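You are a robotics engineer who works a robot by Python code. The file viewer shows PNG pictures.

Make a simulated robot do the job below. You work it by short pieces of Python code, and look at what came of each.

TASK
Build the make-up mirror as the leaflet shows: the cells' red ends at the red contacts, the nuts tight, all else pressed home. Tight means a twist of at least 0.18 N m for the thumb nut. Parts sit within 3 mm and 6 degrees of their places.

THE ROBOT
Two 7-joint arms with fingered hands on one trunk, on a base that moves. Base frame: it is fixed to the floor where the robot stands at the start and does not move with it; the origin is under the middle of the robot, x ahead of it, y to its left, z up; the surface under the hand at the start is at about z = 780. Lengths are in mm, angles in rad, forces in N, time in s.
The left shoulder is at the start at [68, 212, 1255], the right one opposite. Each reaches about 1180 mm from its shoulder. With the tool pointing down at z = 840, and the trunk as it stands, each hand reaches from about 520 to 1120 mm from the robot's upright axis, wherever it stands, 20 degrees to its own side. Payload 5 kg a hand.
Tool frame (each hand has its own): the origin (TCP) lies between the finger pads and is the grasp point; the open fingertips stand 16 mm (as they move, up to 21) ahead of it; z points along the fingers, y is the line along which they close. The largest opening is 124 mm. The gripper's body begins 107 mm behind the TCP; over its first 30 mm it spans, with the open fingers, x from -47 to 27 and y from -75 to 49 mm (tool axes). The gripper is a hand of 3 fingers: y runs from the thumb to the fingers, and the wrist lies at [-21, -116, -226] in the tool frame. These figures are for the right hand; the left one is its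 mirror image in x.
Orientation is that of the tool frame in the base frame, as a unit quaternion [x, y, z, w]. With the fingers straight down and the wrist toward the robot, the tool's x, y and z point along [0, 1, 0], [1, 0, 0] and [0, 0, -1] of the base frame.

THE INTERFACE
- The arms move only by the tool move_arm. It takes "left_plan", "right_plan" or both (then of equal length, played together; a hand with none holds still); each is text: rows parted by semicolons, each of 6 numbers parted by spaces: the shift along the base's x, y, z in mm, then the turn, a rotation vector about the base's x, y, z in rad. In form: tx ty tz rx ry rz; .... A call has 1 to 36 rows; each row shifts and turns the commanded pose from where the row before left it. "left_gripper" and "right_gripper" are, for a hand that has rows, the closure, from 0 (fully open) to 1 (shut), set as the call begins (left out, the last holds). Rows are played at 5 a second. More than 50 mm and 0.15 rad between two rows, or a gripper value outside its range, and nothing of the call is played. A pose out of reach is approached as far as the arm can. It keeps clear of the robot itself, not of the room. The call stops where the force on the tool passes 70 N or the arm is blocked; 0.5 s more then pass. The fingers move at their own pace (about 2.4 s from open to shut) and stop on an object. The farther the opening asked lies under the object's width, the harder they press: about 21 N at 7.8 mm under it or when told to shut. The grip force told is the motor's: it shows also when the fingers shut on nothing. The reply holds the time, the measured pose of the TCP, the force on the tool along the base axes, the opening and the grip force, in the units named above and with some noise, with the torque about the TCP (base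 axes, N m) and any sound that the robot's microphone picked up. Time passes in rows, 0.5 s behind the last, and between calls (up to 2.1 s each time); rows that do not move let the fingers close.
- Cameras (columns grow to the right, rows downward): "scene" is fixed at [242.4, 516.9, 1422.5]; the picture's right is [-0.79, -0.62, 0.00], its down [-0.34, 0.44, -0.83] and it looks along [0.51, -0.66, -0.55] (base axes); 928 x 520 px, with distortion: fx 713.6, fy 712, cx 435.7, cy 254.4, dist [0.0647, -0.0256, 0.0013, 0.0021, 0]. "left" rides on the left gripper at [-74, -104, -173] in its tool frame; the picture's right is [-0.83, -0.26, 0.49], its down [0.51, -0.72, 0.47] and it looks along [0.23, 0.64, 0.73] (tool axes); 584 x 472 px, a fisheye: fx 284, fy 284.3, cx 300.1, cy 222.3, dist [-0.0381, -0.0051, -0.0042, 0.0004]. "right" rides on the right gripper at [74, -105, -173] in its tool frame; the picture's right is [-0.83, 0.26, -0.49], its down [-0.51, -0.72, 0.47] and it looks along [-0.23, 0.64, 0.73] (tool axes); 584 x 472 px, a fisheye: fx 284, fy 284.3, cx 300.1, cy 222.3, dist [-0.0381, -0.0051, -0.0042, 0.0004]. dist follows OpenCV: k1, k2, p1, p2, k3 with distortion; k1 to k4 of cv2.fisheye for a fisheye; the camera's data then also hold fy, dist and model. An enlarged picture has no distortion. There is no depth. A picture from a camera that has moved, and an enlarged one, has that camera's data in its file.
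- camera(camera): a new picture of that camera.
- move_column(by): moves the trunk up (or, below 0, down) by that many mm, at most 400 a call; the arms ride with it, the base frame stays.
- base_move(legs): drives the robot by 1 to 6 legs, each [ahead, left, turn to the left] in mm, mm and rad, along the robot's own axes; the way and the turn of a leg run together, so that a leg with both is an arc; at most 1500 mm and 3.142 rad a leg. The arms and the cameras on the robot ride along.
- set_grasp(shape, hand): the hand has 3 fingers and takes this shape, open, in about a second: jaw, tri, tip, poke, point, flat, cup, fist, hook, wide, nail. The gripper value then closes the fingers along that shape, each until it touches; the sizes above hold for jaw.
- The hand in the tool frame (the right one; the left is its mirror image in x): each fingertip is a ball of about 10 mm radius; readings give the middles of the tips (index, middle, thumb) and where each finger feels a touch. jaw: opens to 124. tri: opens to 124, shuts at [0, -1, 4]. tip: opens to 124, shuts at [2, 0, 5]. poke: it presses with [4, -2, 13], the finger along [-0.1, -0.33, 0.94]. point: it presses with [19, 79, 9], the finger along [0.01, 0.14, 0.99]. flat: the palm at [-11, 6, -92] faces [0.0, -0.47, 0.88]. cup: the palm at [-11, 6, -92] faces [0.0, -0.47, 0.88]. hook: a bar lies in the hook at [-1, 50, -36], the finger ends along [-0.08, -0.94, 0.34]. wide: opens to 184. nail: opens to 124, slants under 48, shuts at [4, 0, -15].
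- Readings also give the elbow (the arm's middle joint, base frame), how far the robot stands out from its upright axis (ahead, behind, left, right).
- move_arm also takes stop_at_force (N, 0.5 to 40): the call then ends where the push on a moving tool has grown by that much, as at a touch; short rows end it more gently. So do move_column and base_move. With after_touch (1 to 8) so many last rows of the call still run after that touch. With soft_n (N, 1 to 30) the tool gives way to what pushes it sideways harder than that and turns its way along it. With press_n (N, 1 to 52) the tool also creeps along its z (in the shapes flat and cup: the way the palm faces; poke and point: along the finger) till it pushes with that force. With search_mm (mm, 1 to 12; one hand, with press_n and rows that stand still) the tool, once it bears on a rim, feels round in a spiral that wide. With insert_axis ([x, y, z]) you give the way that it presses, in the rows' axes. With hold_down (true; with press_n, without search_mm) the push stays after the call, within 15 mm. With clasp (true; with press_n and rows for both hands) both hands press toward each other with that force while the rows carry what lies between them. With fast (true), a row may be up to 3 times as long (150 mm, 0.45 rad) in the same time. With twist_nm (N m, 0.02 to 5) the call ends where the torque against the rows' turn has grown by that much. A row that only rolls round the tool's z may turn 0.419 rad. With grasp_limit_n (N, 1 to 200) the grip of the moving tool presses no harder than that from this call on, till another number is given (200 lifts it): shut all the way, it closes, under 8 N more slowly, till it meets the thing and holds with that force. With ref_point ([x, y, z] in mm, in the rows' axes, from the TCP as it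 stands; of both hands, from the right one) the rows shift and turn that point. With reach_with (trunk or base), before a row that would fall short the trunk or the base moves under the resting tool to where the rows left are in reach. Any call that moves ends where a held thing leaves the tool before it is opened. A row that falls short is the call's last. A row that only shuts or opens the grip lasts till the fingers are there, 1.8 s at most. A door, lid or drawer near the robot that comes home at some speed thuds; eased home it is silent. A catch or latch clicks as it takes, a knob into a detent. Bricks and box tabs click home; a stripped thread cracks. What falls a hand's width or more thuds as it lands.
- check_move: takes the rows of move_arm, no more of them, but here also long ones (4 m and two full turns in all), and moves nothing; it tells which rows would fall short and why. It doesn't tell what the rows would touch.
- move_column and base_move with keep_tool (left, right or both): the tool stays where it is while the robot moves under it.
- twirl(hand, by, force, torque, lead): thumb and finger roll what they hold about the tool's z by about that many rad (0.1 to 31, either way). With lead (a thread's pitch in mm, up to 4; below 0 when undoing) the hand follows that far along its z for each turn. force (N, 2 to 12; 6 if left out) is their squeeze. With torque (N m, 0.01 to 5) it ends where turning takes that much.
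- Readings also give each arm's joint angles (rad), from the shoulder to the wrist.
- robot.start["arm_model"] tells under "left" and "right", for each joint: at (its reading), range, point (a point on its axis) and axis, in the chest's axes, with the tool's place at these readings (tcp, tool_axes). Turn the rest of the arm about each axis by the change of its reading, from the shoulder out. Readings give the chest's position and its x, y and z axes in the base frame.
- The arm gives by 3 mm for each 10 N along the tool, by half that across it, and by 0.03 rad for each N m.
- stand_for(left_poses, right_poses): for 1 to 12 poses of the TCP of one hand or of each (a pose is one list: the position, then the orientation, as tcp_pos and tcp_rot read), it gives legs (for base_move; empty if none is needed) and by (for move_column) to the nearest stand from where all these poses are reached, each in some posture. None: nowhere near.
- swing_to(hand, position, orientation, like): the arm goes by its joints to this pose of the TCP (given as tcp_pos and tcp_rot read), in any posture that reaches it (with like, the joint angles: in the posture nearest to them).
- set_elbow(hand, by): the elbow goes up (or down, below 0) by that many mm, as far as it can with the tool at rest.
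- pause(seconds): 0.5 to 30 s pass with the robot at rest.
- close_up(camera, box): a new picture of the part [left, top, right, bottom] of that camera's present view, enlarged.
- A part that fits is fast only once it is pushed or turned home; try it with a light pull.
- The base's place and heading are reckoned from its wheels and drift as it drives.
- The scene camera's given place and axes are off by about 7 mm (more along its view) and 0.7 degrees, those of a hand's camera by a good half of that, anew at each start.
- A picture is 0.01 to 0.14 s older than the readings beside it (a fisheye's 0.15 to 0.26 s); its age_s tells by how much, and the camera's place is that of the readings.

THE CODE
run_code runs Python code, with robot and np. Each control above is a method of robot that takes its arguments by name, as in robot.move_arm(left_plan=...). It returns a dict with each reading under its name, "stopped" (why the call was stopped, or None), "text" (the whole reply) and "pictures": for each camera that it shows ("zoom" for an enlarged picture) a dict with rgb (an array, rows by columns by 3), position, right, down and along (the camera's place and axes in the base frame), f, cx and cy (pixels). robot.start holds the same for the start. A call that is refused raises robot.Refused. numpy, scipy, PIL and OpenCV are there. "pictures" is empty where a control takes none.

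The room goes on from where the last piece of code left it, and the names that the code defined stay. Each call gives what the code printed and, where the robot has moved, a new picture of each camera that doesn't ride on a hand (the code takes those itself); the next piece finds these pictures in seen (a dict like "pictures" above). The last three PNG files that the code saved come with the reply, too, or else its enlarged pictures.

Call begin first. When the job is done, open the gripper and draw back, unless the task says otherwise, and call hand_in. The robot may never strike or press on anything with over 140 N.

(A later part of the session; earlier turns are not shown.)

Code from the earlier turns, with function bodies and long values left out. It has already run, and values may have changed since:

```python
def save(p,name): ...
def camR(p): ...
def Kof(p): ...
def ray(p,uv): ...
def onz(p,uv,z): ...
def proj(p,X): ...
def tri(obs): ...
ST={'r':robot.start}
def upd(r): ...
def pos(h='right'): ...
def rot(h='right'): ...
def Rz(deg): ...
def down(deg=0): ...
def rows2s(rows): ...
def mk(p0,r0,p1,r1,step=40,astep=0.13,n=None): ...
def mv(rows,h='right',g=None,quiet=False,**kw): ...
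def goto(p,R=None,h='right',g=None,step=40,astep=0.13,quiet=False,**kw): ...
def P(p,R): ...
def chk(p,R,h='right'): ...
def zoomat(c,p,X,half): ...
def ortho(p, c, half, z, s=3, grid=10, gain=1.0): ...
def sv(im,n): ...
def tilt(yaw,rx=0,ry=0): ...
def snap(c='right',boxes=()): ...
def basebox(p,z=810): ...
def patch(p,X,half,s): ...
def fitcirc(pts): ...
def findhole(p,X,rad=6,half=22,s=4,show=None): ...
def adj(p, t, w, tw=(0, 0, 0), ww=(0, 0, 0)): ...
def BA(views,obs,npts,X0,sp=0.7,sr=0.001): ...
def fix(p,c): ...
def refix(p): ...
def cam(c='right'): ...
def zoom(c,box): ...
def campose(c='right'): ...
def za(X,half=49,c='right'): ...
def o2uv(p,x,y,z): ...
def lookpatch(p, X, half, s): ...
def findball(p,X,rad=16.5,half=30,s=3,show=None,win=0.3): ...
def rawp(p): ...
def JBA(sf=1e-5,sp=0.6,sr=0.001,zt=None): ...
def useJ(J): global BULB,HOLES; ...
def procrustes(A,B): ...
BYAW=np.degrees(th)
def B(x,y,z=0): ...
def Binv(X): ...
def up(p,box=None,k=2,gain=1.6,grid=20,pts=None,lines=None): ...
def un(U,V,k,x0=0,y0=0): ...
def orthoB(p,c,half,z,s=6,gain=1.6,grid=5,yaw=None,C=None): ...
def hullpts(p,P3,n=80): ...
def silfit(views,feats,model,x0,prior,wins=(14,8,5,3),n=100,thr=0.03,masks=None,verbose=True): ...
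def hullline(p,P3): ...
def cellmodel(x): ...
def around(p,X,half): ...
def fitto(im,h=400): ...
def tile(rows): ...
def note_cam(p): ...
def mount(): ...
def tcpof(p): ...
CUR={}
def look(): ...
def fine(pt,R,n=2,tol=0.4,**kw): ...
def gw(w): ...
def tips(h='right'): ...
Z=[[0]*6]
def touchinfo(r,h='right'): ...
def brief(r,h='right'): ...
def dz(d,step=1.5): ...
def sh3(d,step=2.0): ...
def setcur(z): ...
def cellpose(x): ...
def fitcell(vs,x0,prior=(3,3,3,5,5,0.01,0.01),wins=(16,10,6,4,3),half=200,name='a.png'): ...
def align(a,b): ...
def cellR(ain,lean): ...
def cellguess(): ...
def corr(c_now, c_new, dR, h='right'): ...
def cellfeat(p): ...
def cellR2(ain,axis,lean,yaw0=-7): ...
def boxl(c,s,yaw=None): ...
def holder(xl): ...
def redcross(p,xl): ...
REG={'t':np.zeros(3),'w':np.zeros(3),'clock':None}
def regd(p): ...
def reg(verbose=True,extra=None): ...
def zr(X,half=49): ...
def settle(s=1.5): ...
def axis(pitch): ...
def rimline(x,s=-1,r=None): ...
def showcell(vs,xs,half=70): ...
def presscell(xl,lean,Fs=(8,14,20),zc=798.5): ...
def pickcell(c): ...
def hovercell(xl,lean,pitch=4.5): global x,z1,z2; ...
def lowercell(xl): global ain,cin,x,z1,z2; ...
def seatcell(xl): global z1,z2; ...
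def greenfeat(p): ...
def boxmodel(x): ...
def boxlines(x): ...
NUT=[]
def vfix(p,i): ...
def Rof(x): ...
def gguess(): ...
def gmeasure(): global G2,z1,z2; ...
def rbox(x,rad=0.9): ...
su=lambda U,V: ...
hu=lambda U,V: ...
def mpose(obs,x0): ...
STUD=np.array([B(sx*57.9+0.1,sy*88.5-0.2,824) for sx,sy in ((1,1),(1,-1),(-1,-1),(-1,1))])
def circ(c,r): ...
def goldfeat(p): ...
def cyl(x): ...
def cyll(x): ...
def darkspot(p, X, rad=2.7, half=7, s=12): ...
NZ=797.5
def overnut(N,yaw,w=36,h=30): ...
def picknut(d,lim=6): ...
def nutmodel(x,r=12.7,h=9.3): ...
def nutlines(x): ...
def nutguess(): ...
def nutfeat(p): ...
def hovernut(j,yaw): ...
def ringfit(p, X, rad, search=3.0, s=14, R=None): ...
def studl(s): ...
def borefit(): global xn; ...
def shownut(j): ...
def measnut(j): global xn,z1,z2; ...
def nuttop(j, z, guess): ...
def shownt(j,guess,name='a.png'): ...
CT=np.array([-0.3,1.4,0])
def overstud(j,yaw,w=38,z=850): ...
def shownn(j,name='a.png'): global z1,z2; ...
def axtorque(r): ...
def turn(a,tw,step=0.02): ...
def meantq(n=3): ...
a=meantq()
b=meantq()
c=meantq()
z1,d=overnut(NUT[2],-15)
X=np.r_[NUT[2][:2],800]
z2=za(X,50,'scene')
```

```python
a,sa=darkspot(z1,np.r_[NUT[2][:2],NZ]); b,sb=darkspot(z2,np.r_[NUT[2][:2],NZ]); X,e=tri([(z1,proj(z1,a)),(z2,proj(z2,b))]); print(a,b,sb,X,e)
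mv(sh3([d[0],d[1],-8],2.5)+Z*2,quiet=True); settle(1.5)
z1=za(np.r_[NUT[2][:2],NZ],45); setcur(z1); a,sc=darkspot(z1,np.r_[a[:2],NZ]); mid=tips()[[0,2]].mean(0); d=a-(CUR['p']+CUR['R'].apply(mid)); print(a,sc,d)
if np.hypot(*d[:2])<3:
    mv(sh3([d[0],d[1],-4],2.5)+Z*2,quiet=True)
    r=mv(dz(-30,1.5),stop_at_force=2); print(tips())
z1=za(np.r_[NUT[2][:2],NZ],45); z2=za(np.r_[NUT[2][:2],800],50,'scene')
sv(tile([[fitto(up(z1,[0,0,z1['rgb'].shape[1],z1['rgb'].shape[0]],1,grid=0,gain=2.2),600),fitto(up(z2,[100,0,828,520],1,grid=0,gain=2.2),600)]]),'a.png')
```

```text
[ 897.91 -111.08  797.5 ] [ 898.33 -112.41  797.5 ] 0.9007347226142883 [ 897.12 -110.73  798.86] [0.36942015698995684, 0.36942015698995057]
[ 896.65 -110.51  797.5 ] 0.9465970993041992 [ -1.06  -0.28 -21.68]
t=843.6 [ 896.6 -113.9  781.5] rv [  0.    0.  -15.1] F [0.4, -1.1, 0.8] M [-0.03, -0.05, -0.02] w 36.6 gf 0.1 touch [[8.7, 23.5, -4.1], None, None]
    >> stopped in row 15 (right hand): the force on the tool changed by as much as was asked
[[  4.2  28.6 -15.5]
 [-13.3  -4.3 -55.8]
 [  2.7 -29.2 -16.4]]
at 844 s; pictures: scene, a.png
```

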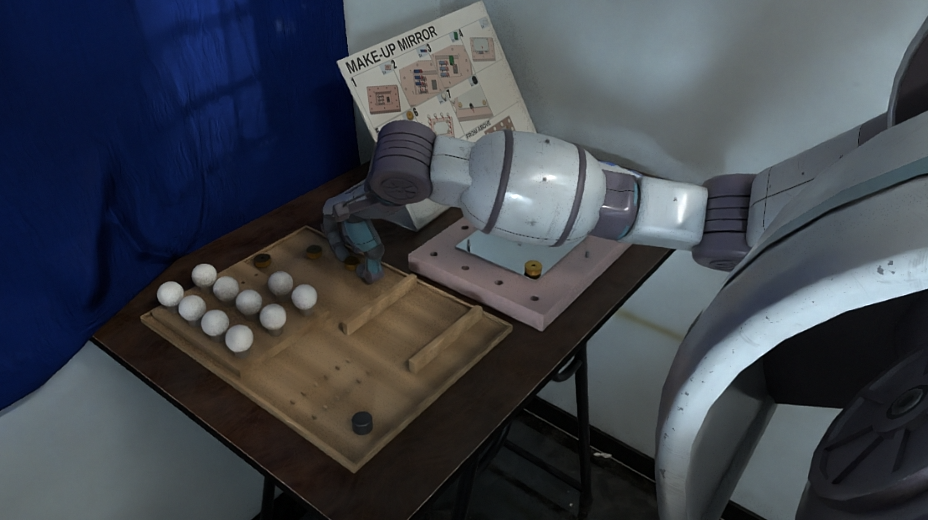

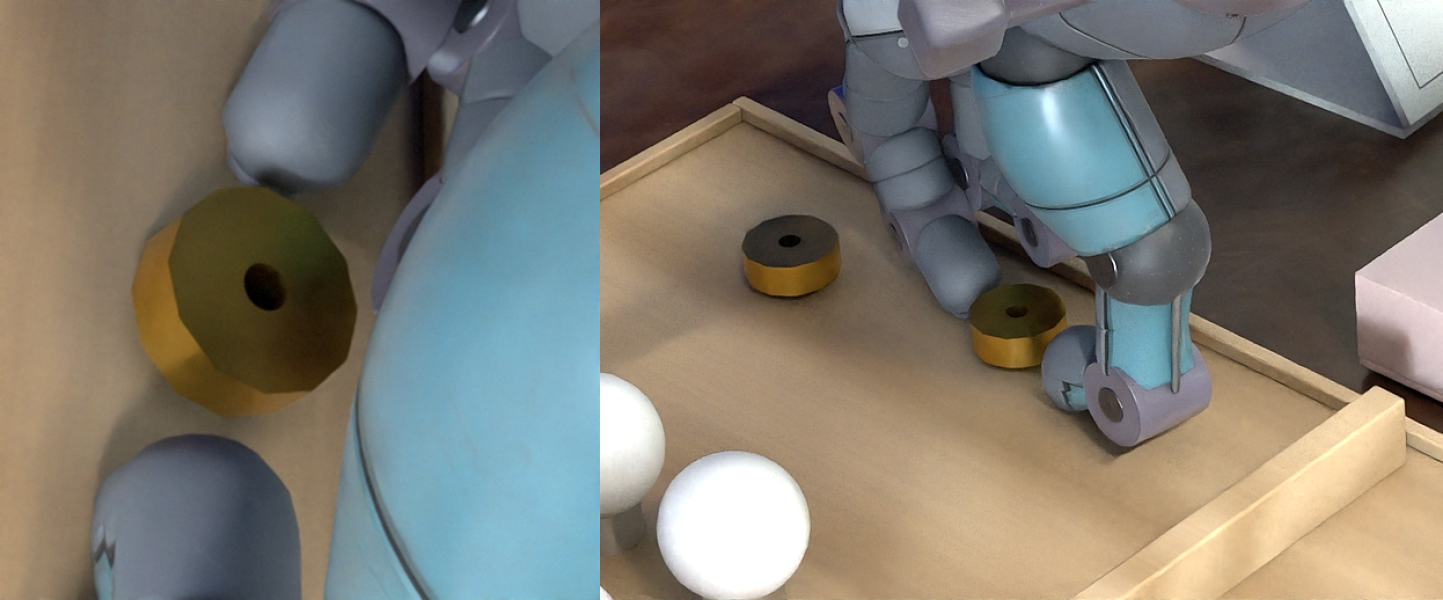

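```python
r=mv(Z*3,press_n=3)
r=mv(Z*9,g=1.0,grasp_limit_n=7,press_n=3); print(tips())
r=mv(dz(32,8)+Z*3); print(tips())
z1=za(pos()+[0,0,15],45); 
sv(up(z1,[0,0,z1['rgb'].shape[1],z1['rgb'].shape[0]],1,grid=0,gain=2.2),'b.png')
```

```text
t=844.4 [ 897.3 -114.2  780.3] rv [  0.   -0.2 -15.2] F [0.3, -0.5, 3.3] M [0.01, -0.08, 0.01] w 36.5 gf 0.0 touch [[9.5, 22.9, -4.8], None, None]
t=848.0 [ 896.8 -113.6  779.7] rv [  0.   -0.2 -15.1] F [1.2, -0.7, 3.4] M [0.04, 0.01, -0.01] w 20.3 gf 7.2 touch [[6.4, 11.0, -13.1], None, [2.9, -14.2, -15.4]]
[[  5.8  17.8 -15.8]
 [-12.6  -3.8 -70.2]
 [  2.9 -22.1 -17.4]]
t=849.5 [ 897.4 -113.9  811.2] rv [  0.    0.  -15.1] F [-0.4, -1.0, -1.3] M [-0.01, -0.01, 0.0] w 19.2 gf 7.1 touch [[6.6, 10.4, -15.3], None, [3.6, -12.7, -17.0]]
[[  5.9  17.9 -14.7]
 [-12.6  -3.8 -70.2]
 [  2.9 -22.1 -17.4]]
at 850 s; pictures: scene, b.png
```

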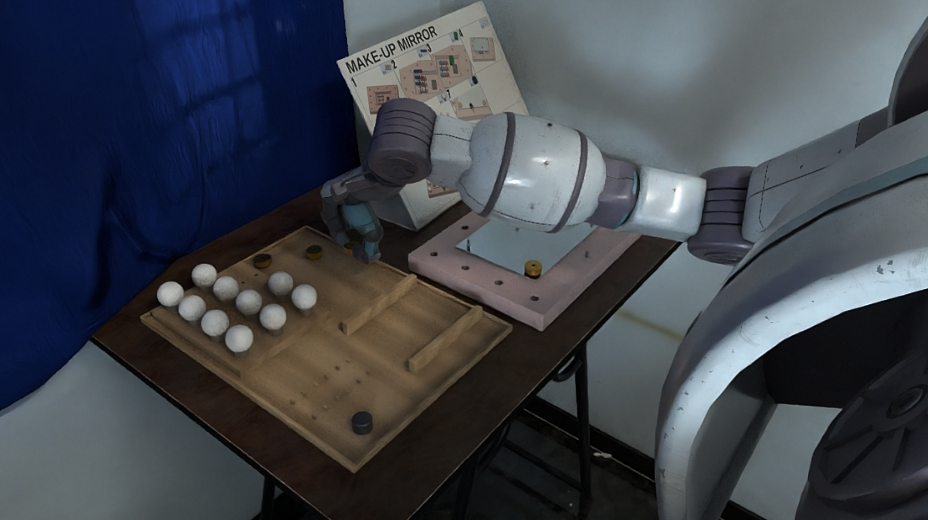

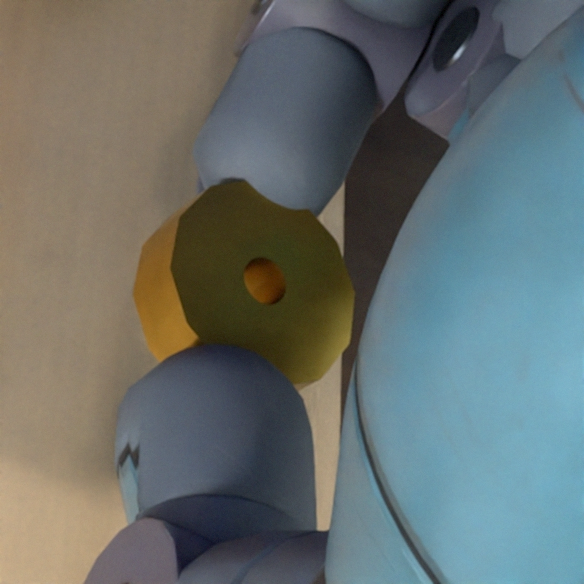

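```python
goto([pos()[0],pos()[1],885],None,step=15,quiet=True)
goto([770,-200,885],down(25),step=25,astep=0.1,quiet=True)
nin=np.array([3.8,-2.5,-17.0])
def hovernut(j,yaw):
    Rt=down(yaw); T=np.r_[STUD[j][:2],824+14+6]-np.r_[REG['mean'][:2],0]
    goto(T+[0,0,50]-Rt.apply(nin),Rt,step=25,astep=0.1,quiet=True); goto(T-Rt.apply(nin),Rt,step=10,quiet=True); settle(2.5); brief(ST['r'])
hovernut(1,65); measnut(1); print(Binv(STUD[1]))
```

```text
t=859.2 [ 764.3 -413.4  829.3] rv [-0.2  0.  64.7] F [-0.1, -0.7, 0.3] M [0.01, 0.0, 0.02] w 17.7 gf 7.0 touch [[6.2, 10.1, -15.2], None, [3.6, -14.5, -15.6]]
  reg [0, 2, 3, 7, 8, 9] [-0.94  1.35  0.07] [-0.01  0.02 -0.07] rms 0.11
guess [ 55.49 -90.   847.21] [-0.26 -0.19]
fit [ 759.17 -412.45  844.97   -1.96    3.04] n [108, 116] medres 1.44
[ 56.07 -90.83 844.97] [-1.96  3.04]
bore [ 55.22 -91.1  845.59] err [0.31 0.31] 3.1 4.2
[ 58.  -88.7 824. ]
at 859 s; pictures: scene, a.png
```

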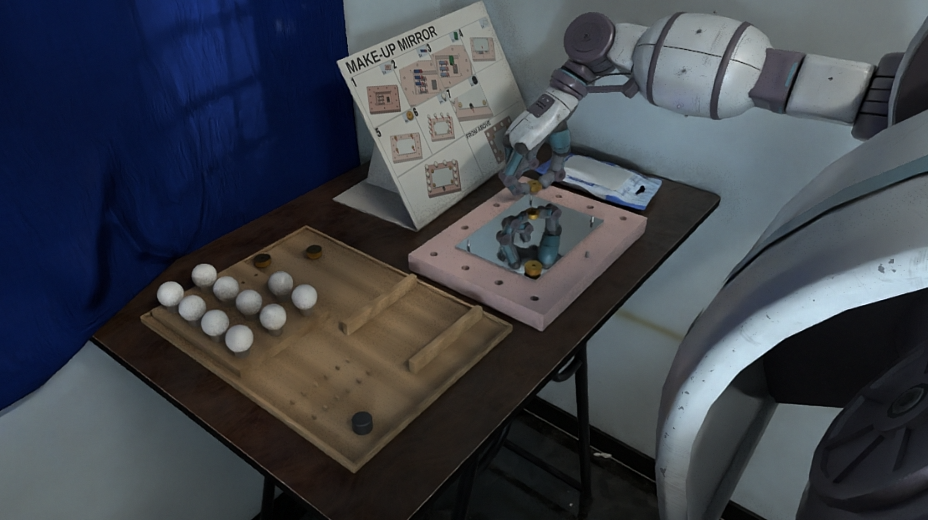

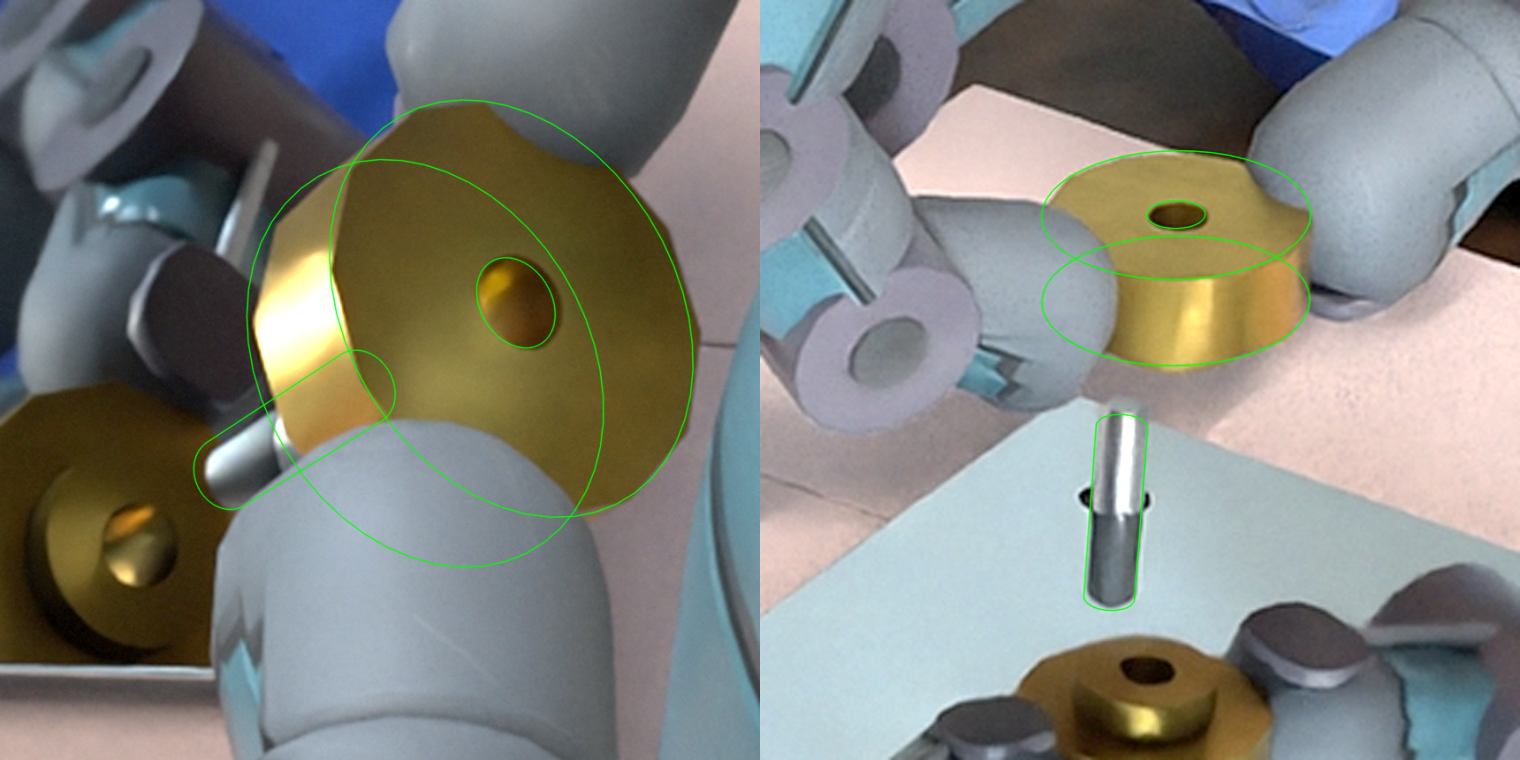

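```python
d=Rz(BYAW).apply([3.1,2.6,0])
mv(sh3(d+[0,0,-3],1.0)+Z*4); settle(1.5); measnut(1)
```

```text
t=861.3 [ 767.9 -409.1  825.6] rv [-0.2  0.  64.7] F [0.1, -0.9, -0.1] M [0.02, 0.01, 0.01] w 17.7 gf 7.0 touch [[5.3, 10.1, -15.9], None, [2.9, -14.1, -15.2]]
  reg [0, 2, 4, 7, 8, 9] [-0.7   2.63  1.81] [ 0.06 -0.   -0.08] rms 0.18
guess [ 59.62 -87.14 844.17] [-0.24 -0.19]
fit [ 763.26 -409.56  842.13   -1.81    3.01] n [109, 116] medres 1.16
[ 60.09 -87.86 842.13] [-1.81  3.01]
bore [ 59.3  -88.29 842.63] err [0.27 0.27] 3.2 4.4
at 863 s; pictures: scene, a.png
```

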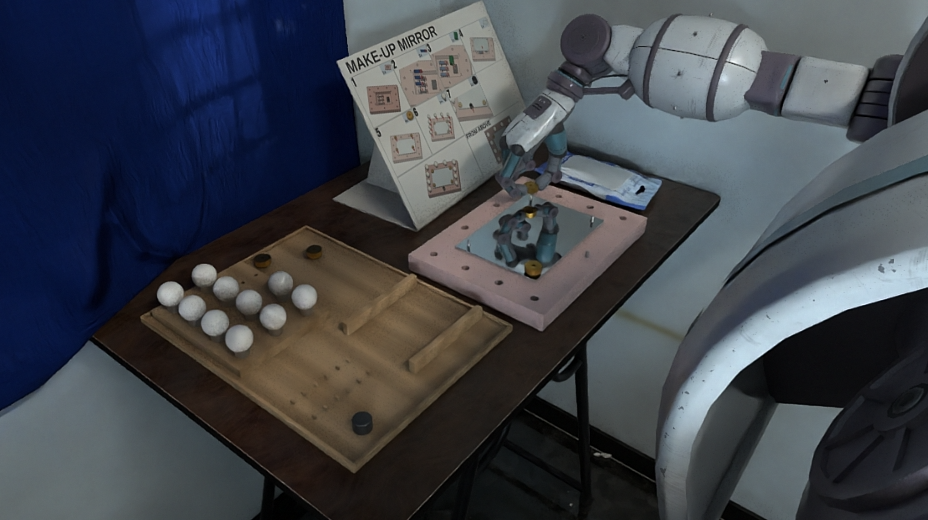

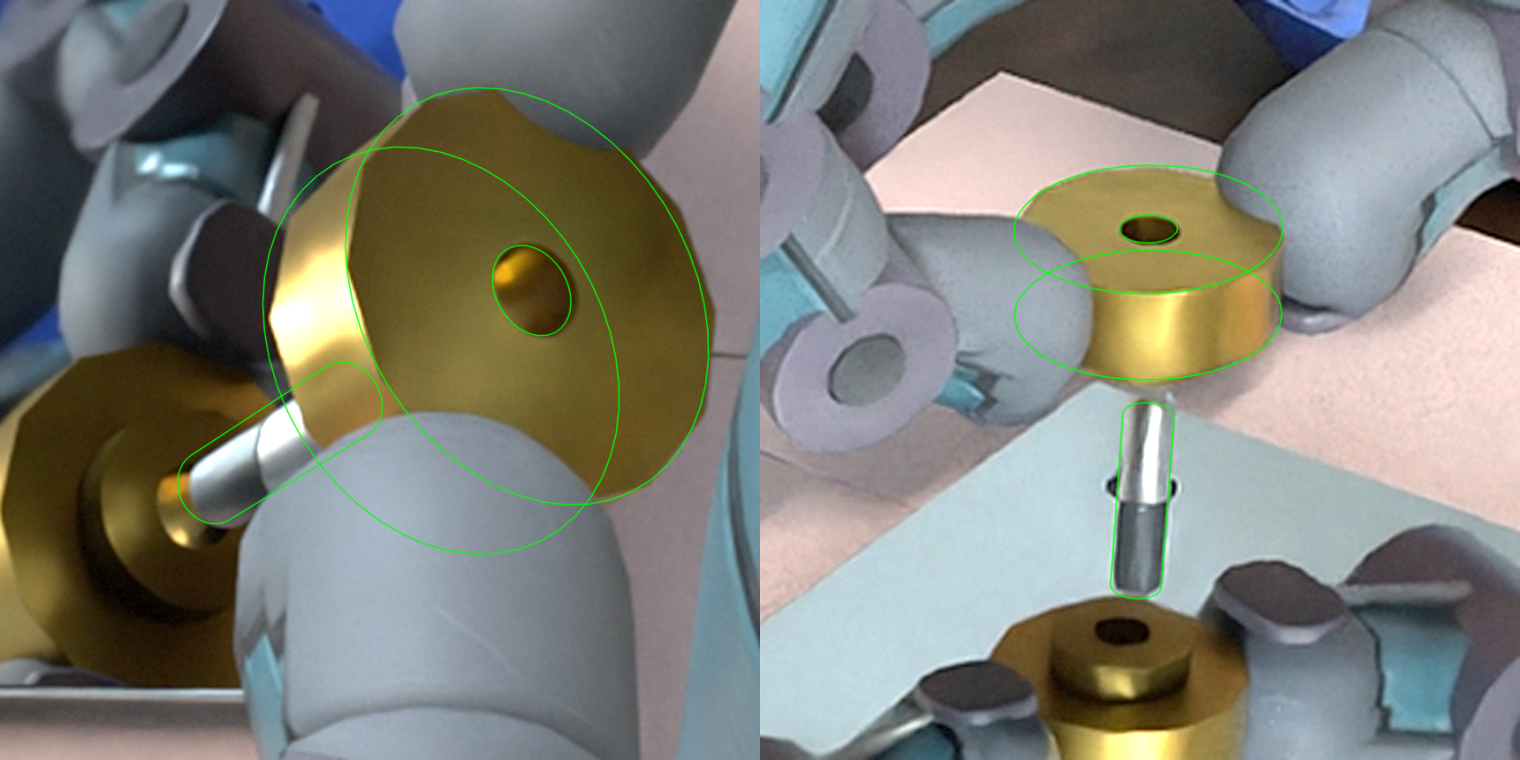

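```python
d=Rz(BYAW).apply([-0.9,-0.3,0])
mv(sh3(d+[0,0,-1],0.8)+Z*3)
r=mv(dz(-12.5,0.6),stop_at_force=2.0); r=mv(Z*6,press_n=2.0); h=shownt(1,830.5)
```

```text
t=863.9 [ 767.7 -408.2  826.7] rv [-0.2  0.  64.7] F [-0.4, -0.6, -0.6] M [0.0, 0.02, 0.01] w 17.7 gf 7.3 touch [[5.4, 9.8, -15.5], None, [2.9, -14.3, -16.0]]
t=866.4 [ 765.9 -409.1  821.8] rv [-0.2  0.  64.7] F [-0.5, 0.9, 0.2] M [0.02, 0.0, -0.01] w 17.6 gf 6.7 touch [[5.7, 9.8, -15.0], None, [3.1, -14.1, -15.5]]
    >> stopped in row 10 (right hand): the force on the tool changed by as much as was asked
t=867.8 [ 765.7 -409.   821.4] rv [-0.2  0.  64.7] F [0.1, -0.5, 1.3] M [-0.03, 0.0, -0.01] w 17.7 gf 6.9 touch [[6.2, 10.8, -14.3], None, [2.7, -14.3, -15.6]]
nut top 829.21 off 2.02 sc 1.4
at 868 s; pictures: scene, a.png
```

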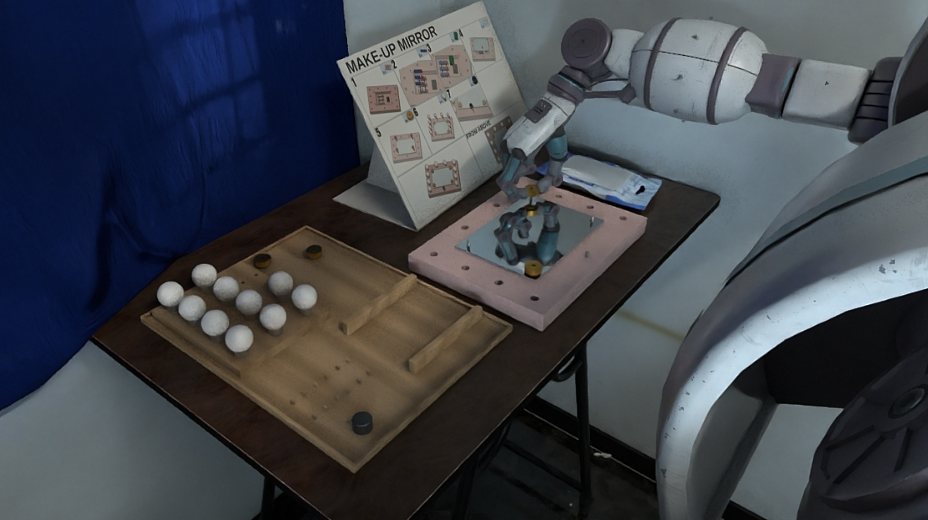

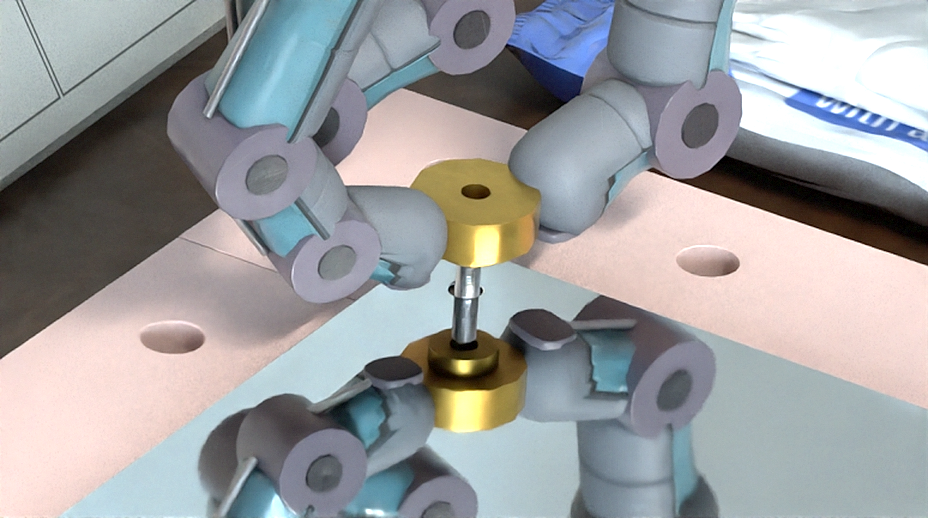

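```python
measnut(1); brief(upd(robot.pause(seconds=1)))
```

```text
reg [1, 2, 3, 7, 8, 9] [-0.27  1.03  0.94] [ 0.05  0.01 -0.03] rms 0.19
guess [ 57.4  -86.28 838.78] [-0.36 -0.15]
fit [ 760.57 -408.92  837.34   -1.32   -0.94] n [93, 118] medres 0.84
[ 57.39 -87.27 837.34] [-1.32 -0.94]
bore [ 56.92 -87.24 837.77] err [0.26 0.26] 3.5 4.1
t=868.8 [ 765.7 -409.   821.4] rv [-0.2  0.  64.7] F [-0.3, 0.5, 0.9] M [0.0, 0.0, 0.02] w 17.7 gf 7.1 touch [[6.5, 10.3, -14.8], None, [3.1, -13.5, -16.5]]
at 869 s; pictures: scene, a.png
```

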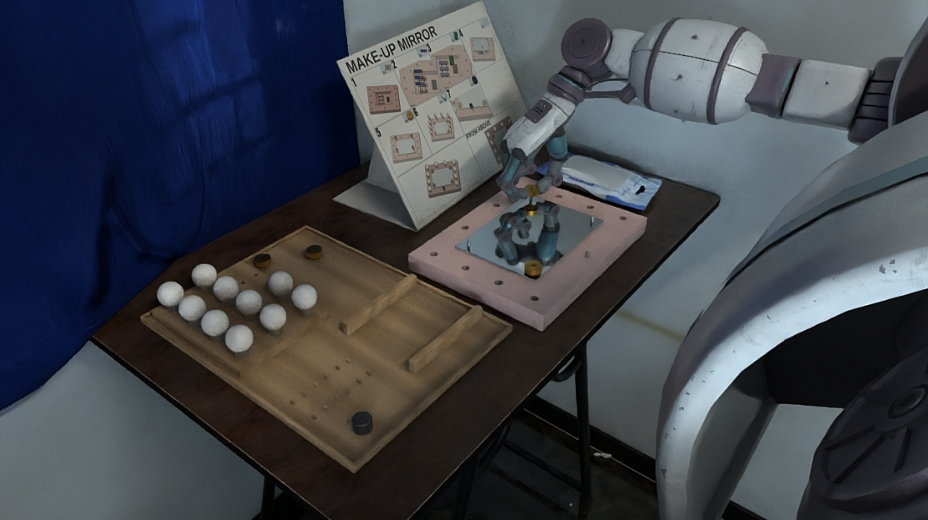

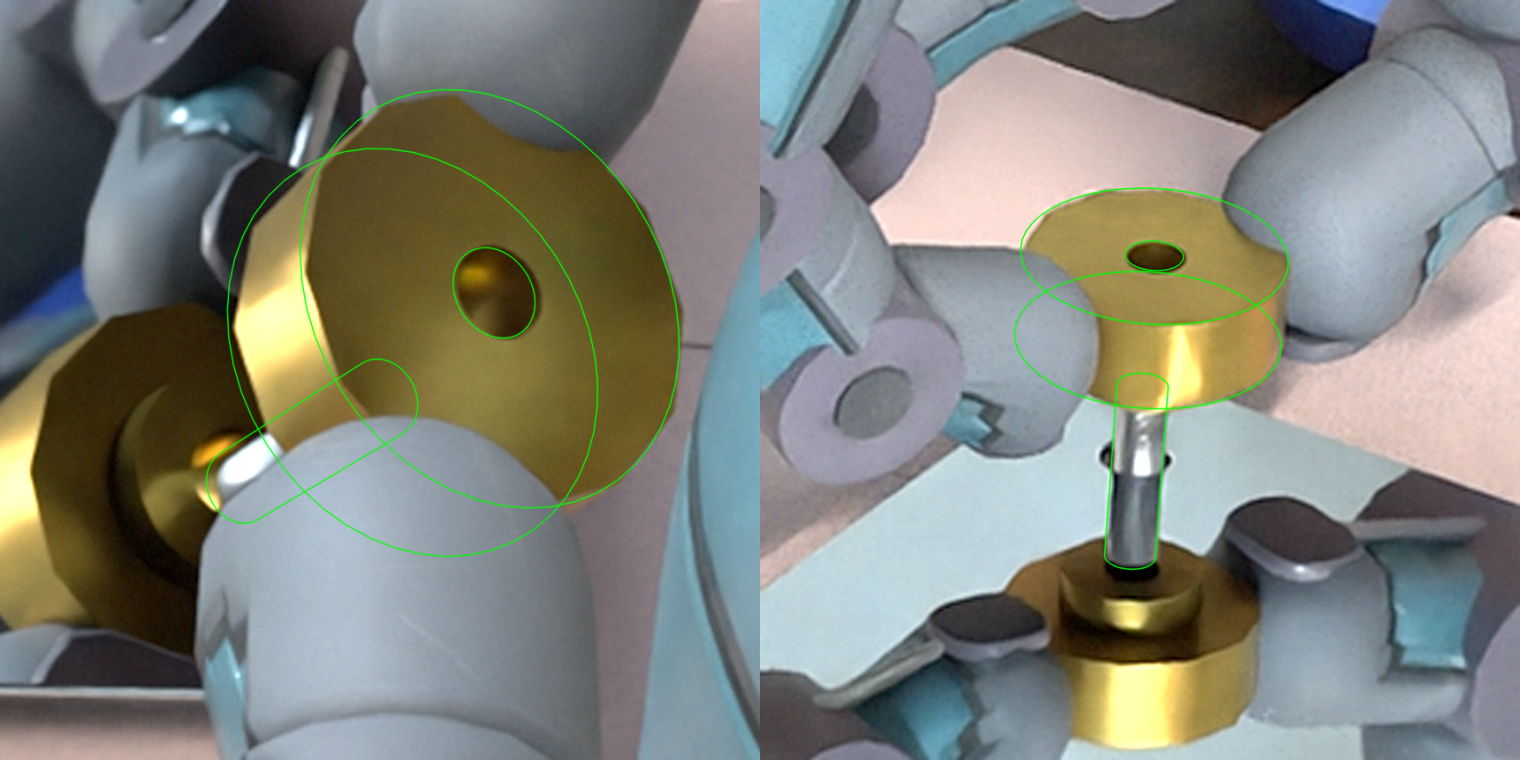

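```python
d=Rz(BYAW).apply([1.0,-1.3,0])
mv(dz(0.8,0.8)+sh3(d,0.6)+Z*4)
r=mv(dz(-9.5,0.6),stop_at_force=2.5); r=mv(Z*6,press_n=2.0); measnut(1)
```

```text
t=870.5 [ 769.1 -409.5  818.7] rv [-0.2  0.  64.7] F [-0.3, -0.3, -0.2] M [-0.02, 0.0, 0.01] w 17.6 gf 7.1 touch [[5.8, 9.9, -15.1], None, [2.8, -14.1, -15.6]]
t=873.5 [ 766.7 -411.3  813.2] rv [-0.2  0.  64.7] F [0.4, 0.5, -1.6] M [0.02, -0.02, -0.01] w 17.4 gf 7.3 touch [[5.7, 9.2, -14.9], None, [3.0, -14.2, -15.8]]
    >> stopped in row 13 (right hand): the force on the tool changed by as much as was asked
t=874.9 [ 767.8 -410.   813.5] rv [-0.2  0.  64.7] F [1.2, -0.7, 2.0] M [0.02, 0.02, 0.0] w 17.9 gf 6.7 touch [[6.0, 10.2, -14.9], None, [3.5, -14.2, -15.9]]
  reg [1, 2, 4, 7, 8, 9] [-0.85  1.71  1.74] [ 0.04  0.01 -0.05] rms 0.10
guess [ 58.6  -87.82 831.15] [-0.31 -0.1 ]
fit [ 761.39 -410.85  829.45    0.99   -3.25] n [86, 122] medres 1.32
[ 58.25 -89.18 829.45] [ 0.99 -3.25]
bore [ 58.31 -88.94 830.08] err [0.31 0.31] 4.0 4.1
at 875 s; pictures: scene, a.png
```

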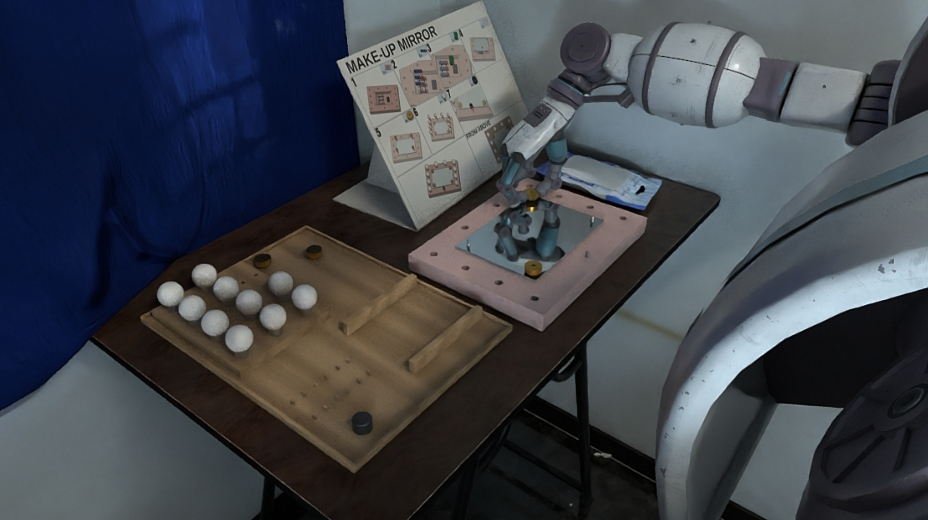

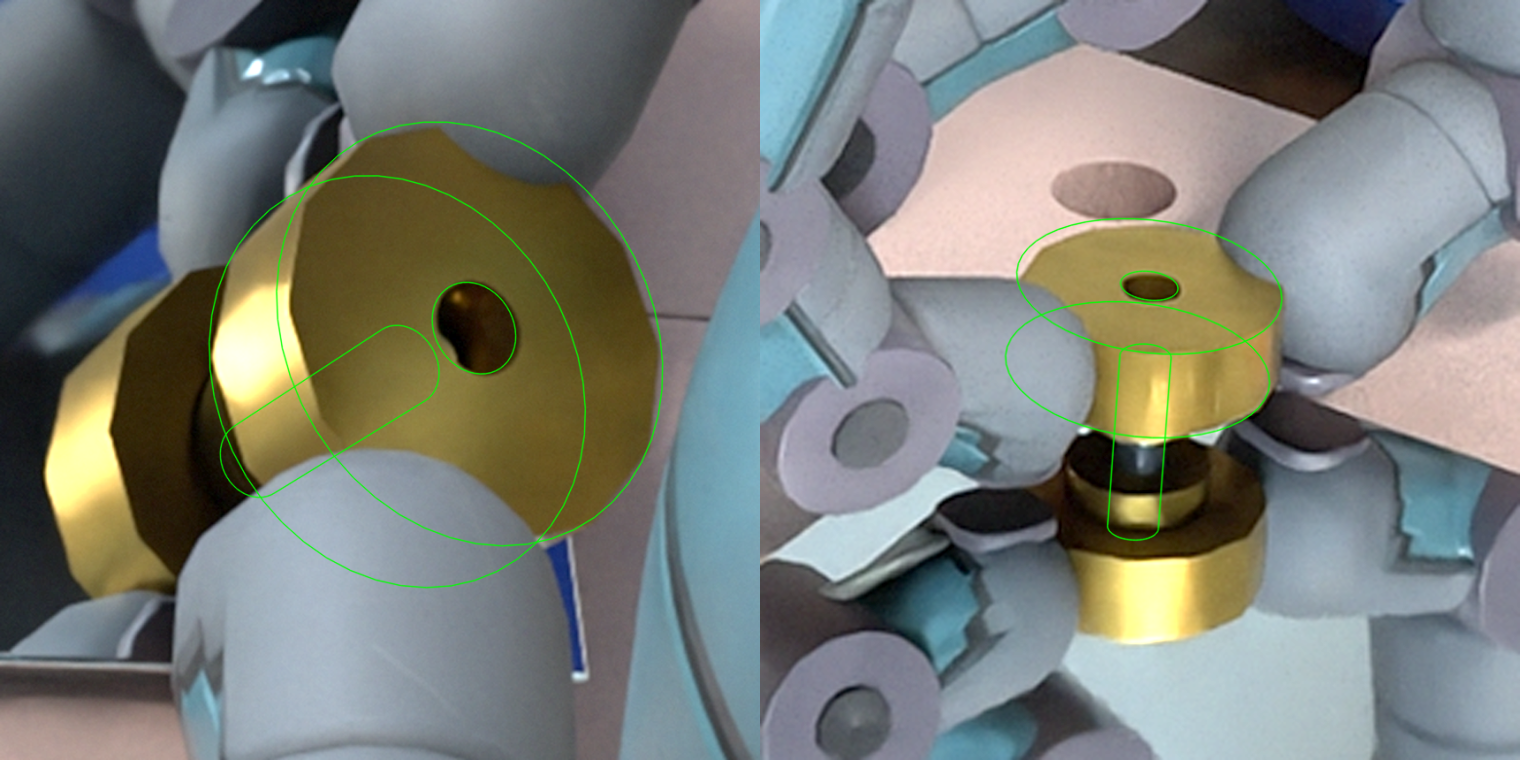

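```python
r=upd(robot.twirl(hand='right',by=6.28,lead=0.8,force=6,torque=0.06)); brief(r); h=shownt(1,829)
if 828<h<829.7:
    r=upd(robot.twirl(hand='right',by=9.5,lead=0.8,force=6,torque=0.06)); brief(r); h=shownt(1,827.3)
```

```text
t=899.3 [ 766.7 -409.2  811.1] rv [-0.2  0.  64.7] F [-0.4, 0.2, -0.2] M [-0.02, 0.02, -0.01] w 25.0 gf 0.1 touch None
    >> fingers rolled: 6.266 | strokes: 12
nut top 828.96 off 0.28 sc 4.7
t=926.0 [ 767.8 -410.1  810.3] rv [-0.2  0.  64.7] F [0.3, -0.7, 0.7] M [0.03, 0.0, 0.03] w 28.1 gf 0.1 touch [[9.2, 18.2, -4.7], None, None]
    >> fingers rolled: 7.121 | strokes: 12 | stopped: the twist at the wrist rose to the torque asked for
nut top 827.72 off 0.26 sc 3.5
at 926 s; pictures: scene, a.png
```

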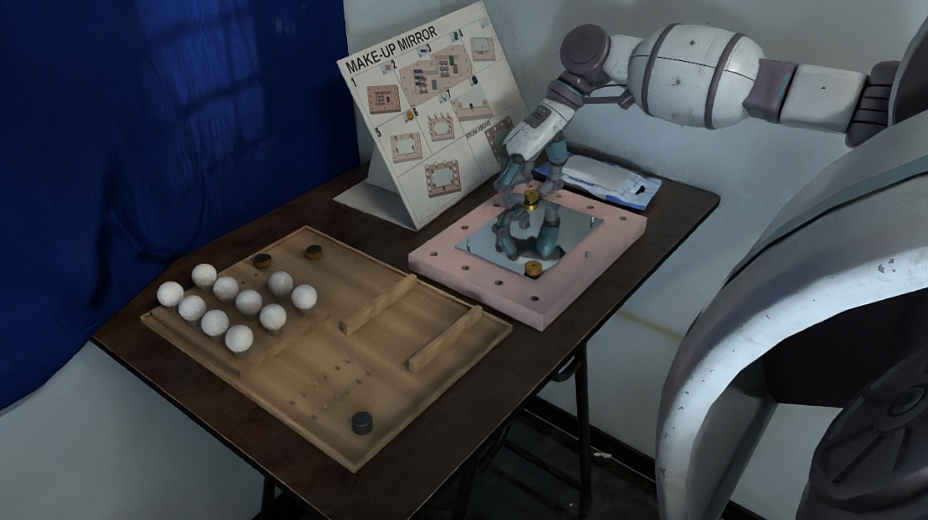

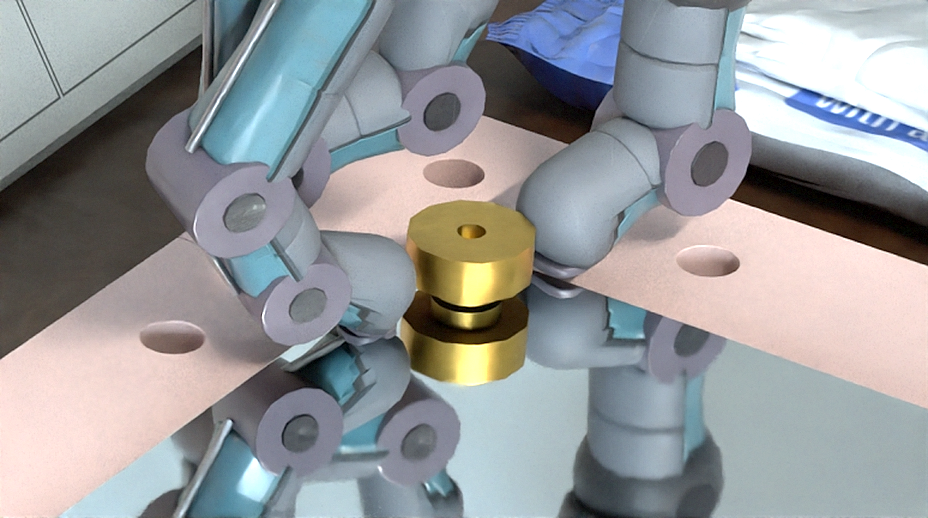

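```python
mv(dz(1.5,0.75)+Z*3)
r=upd(robot.twirl(hand='right',by=7,lead=0.2,force=6,torque=0.07)); brief(r); h=shownt(1,827)
```

```text
t=927.1 [ 767.9 -410.1  811.2] rv [-0.2  0.  64.7] F [0.7, 0.3, 0.0] M [0.04, -0.02, -0.03] w 31.2 gf 0.0 touch None
t=951.9 [ 767.9 -410.1  811.1] rv [-0.2  0.  64.7] F [0.2, 0.3, -0.8] M [-0.03, 0.02, 0.01] w 26.0 gf 0.0 touch None
    >> fingers rolled: 6.301 | strokes: 11 | stopped: the twist at the wrist rose to the torque asked for
nut top 826.69 off 0.26 sc 3.1
at 952 s; pictures: scene, a.png
```

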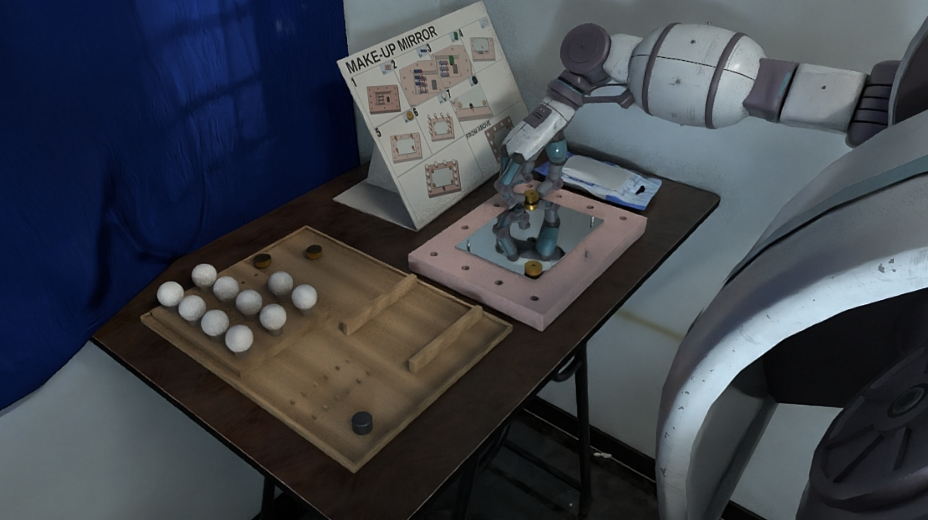

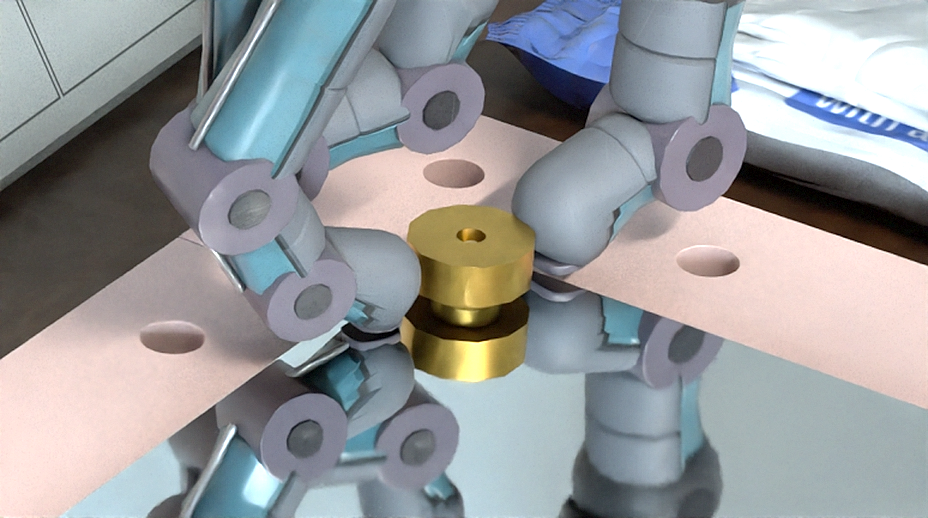

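```python
def totri():
    mv(Z*3,g=gw(36),quiet=True); mv(dz(8,2)+dz(62,10),quiet=True)
    upd(robot.set_grasp(shape='tri',hand='right')); settle(1.5)
    mv(Z*10,g=gw(38),grasp_limit_n=200,quiet=True); print(tips().tolist())
def gripnut(j,yaw):
    d=overstud(j,yaw)
    mv(sh3(d+[0,0,-12],3)+Z*2,quiet=True)
    r=mv(dz(-12,0.8),stop_at_force=2.5); settle(1); reg()
    e=CUR['R'].inv().apply(np.r_[STUD[j][:2],826.8]-CUR['p']); print('nut in tool',e)
    d=CUR['R'].apply(np.r_[e[:2]-CT[:2],0]); d[2]=0
    if np.linalg.norm(d)>3 or e[2]>7.5: print('OFF'); return False
    mv(sh3(0.8*d+[0,0,0.2],1)+Z*2,quiet=True)
    r=mv(Z*12,g=1.0,grasp_limit_n=200); settle(1); brief(ST['r']); return True
totri()
if gripnut(1,85):
    r,r2=turn(-0.6,0.19)
shownn(1)
```

```text
[[12.7, 29.1, 5.3], [-13.9, 29.3, 4.2], [0.0, -30.2, 3.6]]
  reg: too few 0
d [ 0.77 -0.81  0.  ] true z 851.6244769307593
t=971.0 [ 761.  -415.1  831.6] rv [ 0.4  0.2 85.2] F [0.0, -0.2, 1.1] M [0.04, 0.01, 0.02] w 36.9 gf 0.0 touch [[17.3, 29.0, 16.3], None, None]
    >> stopped in row 12 (right hand): the force on the tool changed by as much as was asked
  reg: too few 0
nut in tool [-0.26  3.15  6.41]
t=976.6 [ 761.9 -413.2  830.6] rv [ 0.   0.4 85.1] F [-0.9, 1.7, -0.1] M [0.01, 0.0, -0.04] w 15.9 gf 21.2 touch [[8.6, 10.1, 5.9], [-7.5, 13.4, 3.6], [0.7, -9.1, 2.4]]
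t=977.6 [ 761.9 -413.2  830.6] rv [ 0.   0.4 85.1] F [0.1, 0.9, -0.8] M [-0.01, -0.03, -0.04] w 15.9 gf 21.0 touch [[8.7, 10.2, 7.1], [-7.1, 13.1, 4.4], [0.4, -9.4, 3.2]]
t=987.3 [ 759.7 -411.6  830.9] rv [ 0.1  0.3 53.3] F [0.0, 0.9, -0.3] M [0.02, 0.0, 0.12] w 14.7 gf 21.3 touch [[7.0, 8.9, 4.5], [-8.3, 11.9, 5.0], [-0.3, -8.8, 3.7]]
    >> stopped in row 29 (right hand): the torque grew by the amount asked; the commanded pose is now the measured one
t=988.3 [ 759.6 -411.6  830.9] rv [ 0.   0.2 53.3] F [-0.3, -0.2, 0.7] M [0.01, -0.03, 0.11] w 14.7 gf 20.9 touch [[7.4, 10.2, 4.4], [-9.2, 11.8, 5.3], [0.0, -8.1, 4.2]]
axis torque 0.110 [[11.6, 14.2, 5.5], [-12.7, 17.7, 5.1], [-1.4, -17.1, 2.9]]
  reg [3, 4, 7, 8, 9] [-1.25  1.51  0.55] [ 0.    0.   -0.03] rms 0.11
true [ 759.68 -410.57  831.96] nut in tool [-1.06  1.07  5.15]
at 988 s; pictures: scene, a.png
```

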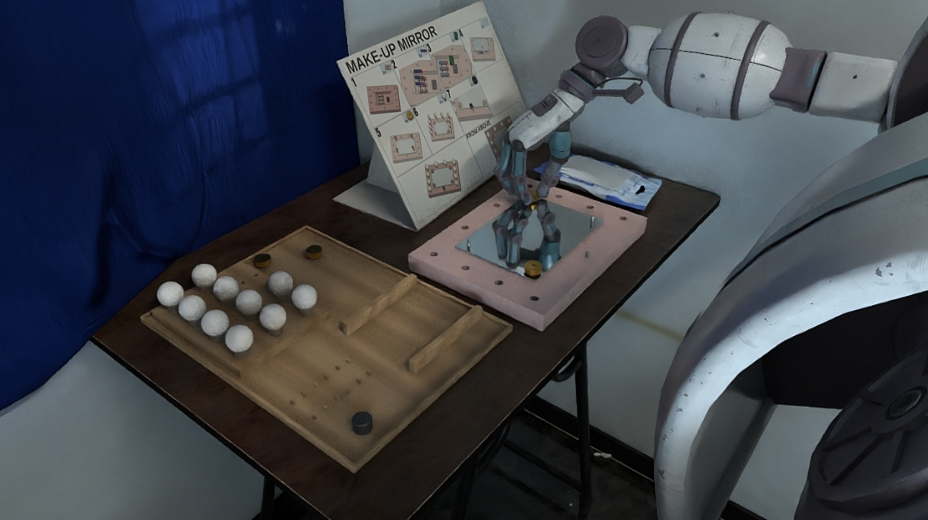

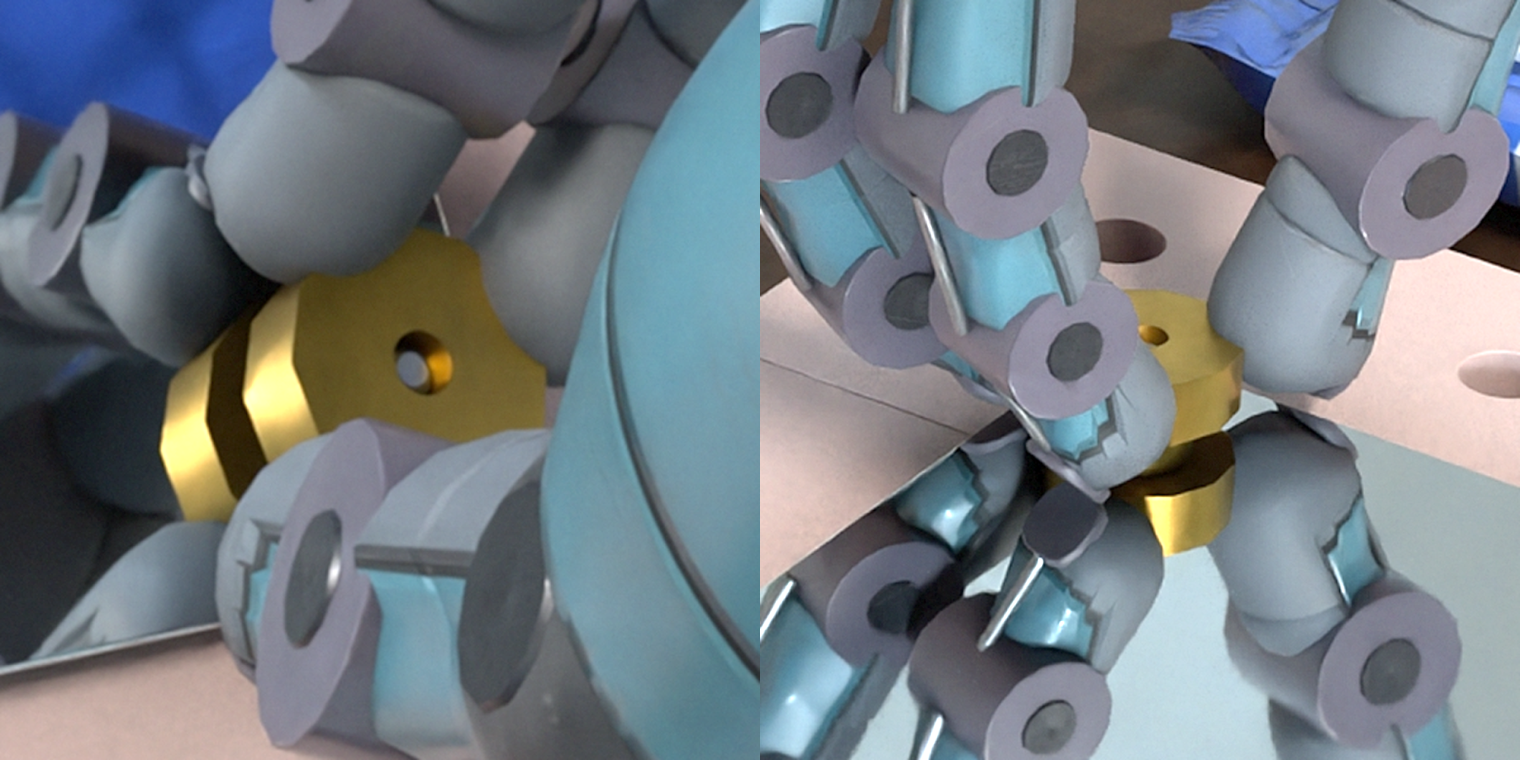

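```python
def tighten(target=0.25,maxa=1.0):
    tot=0; hist=[]
    while tot<maxa:
        t=np.mean([axtorque(upd(robot.pause(seconds=0.7))) for _ in range(4)]); hist.append(round(t,3))
        if t>=target: break
        a=float(np.clip((target+0.015-t)/0.45,0.05,0.2)); n=max(3,int(a/0.015)); c=rot().apply(CT+[0.3,0,5])
        r=mv([[0,0,0,0,0,-a/n]]*n,twist_nm=0.2,ref_point=c.tolist(),quiet=True); tot+=a
        if 'heard' in r['text'] or r['stopped']: brief(r)
        if 'crack' in r['text']: break
    print('hist',hist,'turned %.2f'%tot); brief(ST['r'])
mv(dz(0.8,0.4)+Z*2,quiet=True)
tighten(); shownn(1)
```

```text
hist [np.float64(0.097), np.float64(0.194), np.float64(0.218), np.float64(0.241), np.float64(0.255)] turned 0.52
t=1011.2 [ 759.9 -409.6  831.7] rv [ 0.1  0.2 24.1] F [-0.5, 3.8, -1.0] M [0.01, 0.06, 0.26] w 15.3 gf 20.8 touch [[8.5, 9.9, 4.8], [-7.8, 11.4, 4.9], [0.9, -10.2, 3.9]]
  reg [0, 1, 2, 3, 4, 7, 8, 9] [0.18 2.4  1.15] [ 0.03 -0.03  0.01] rms 0.15
true [ 759.63 -409.84  832.58] nut in tool [-1.09  1.21  5.77]
at 1011 s; pictures: scene, a.png
```

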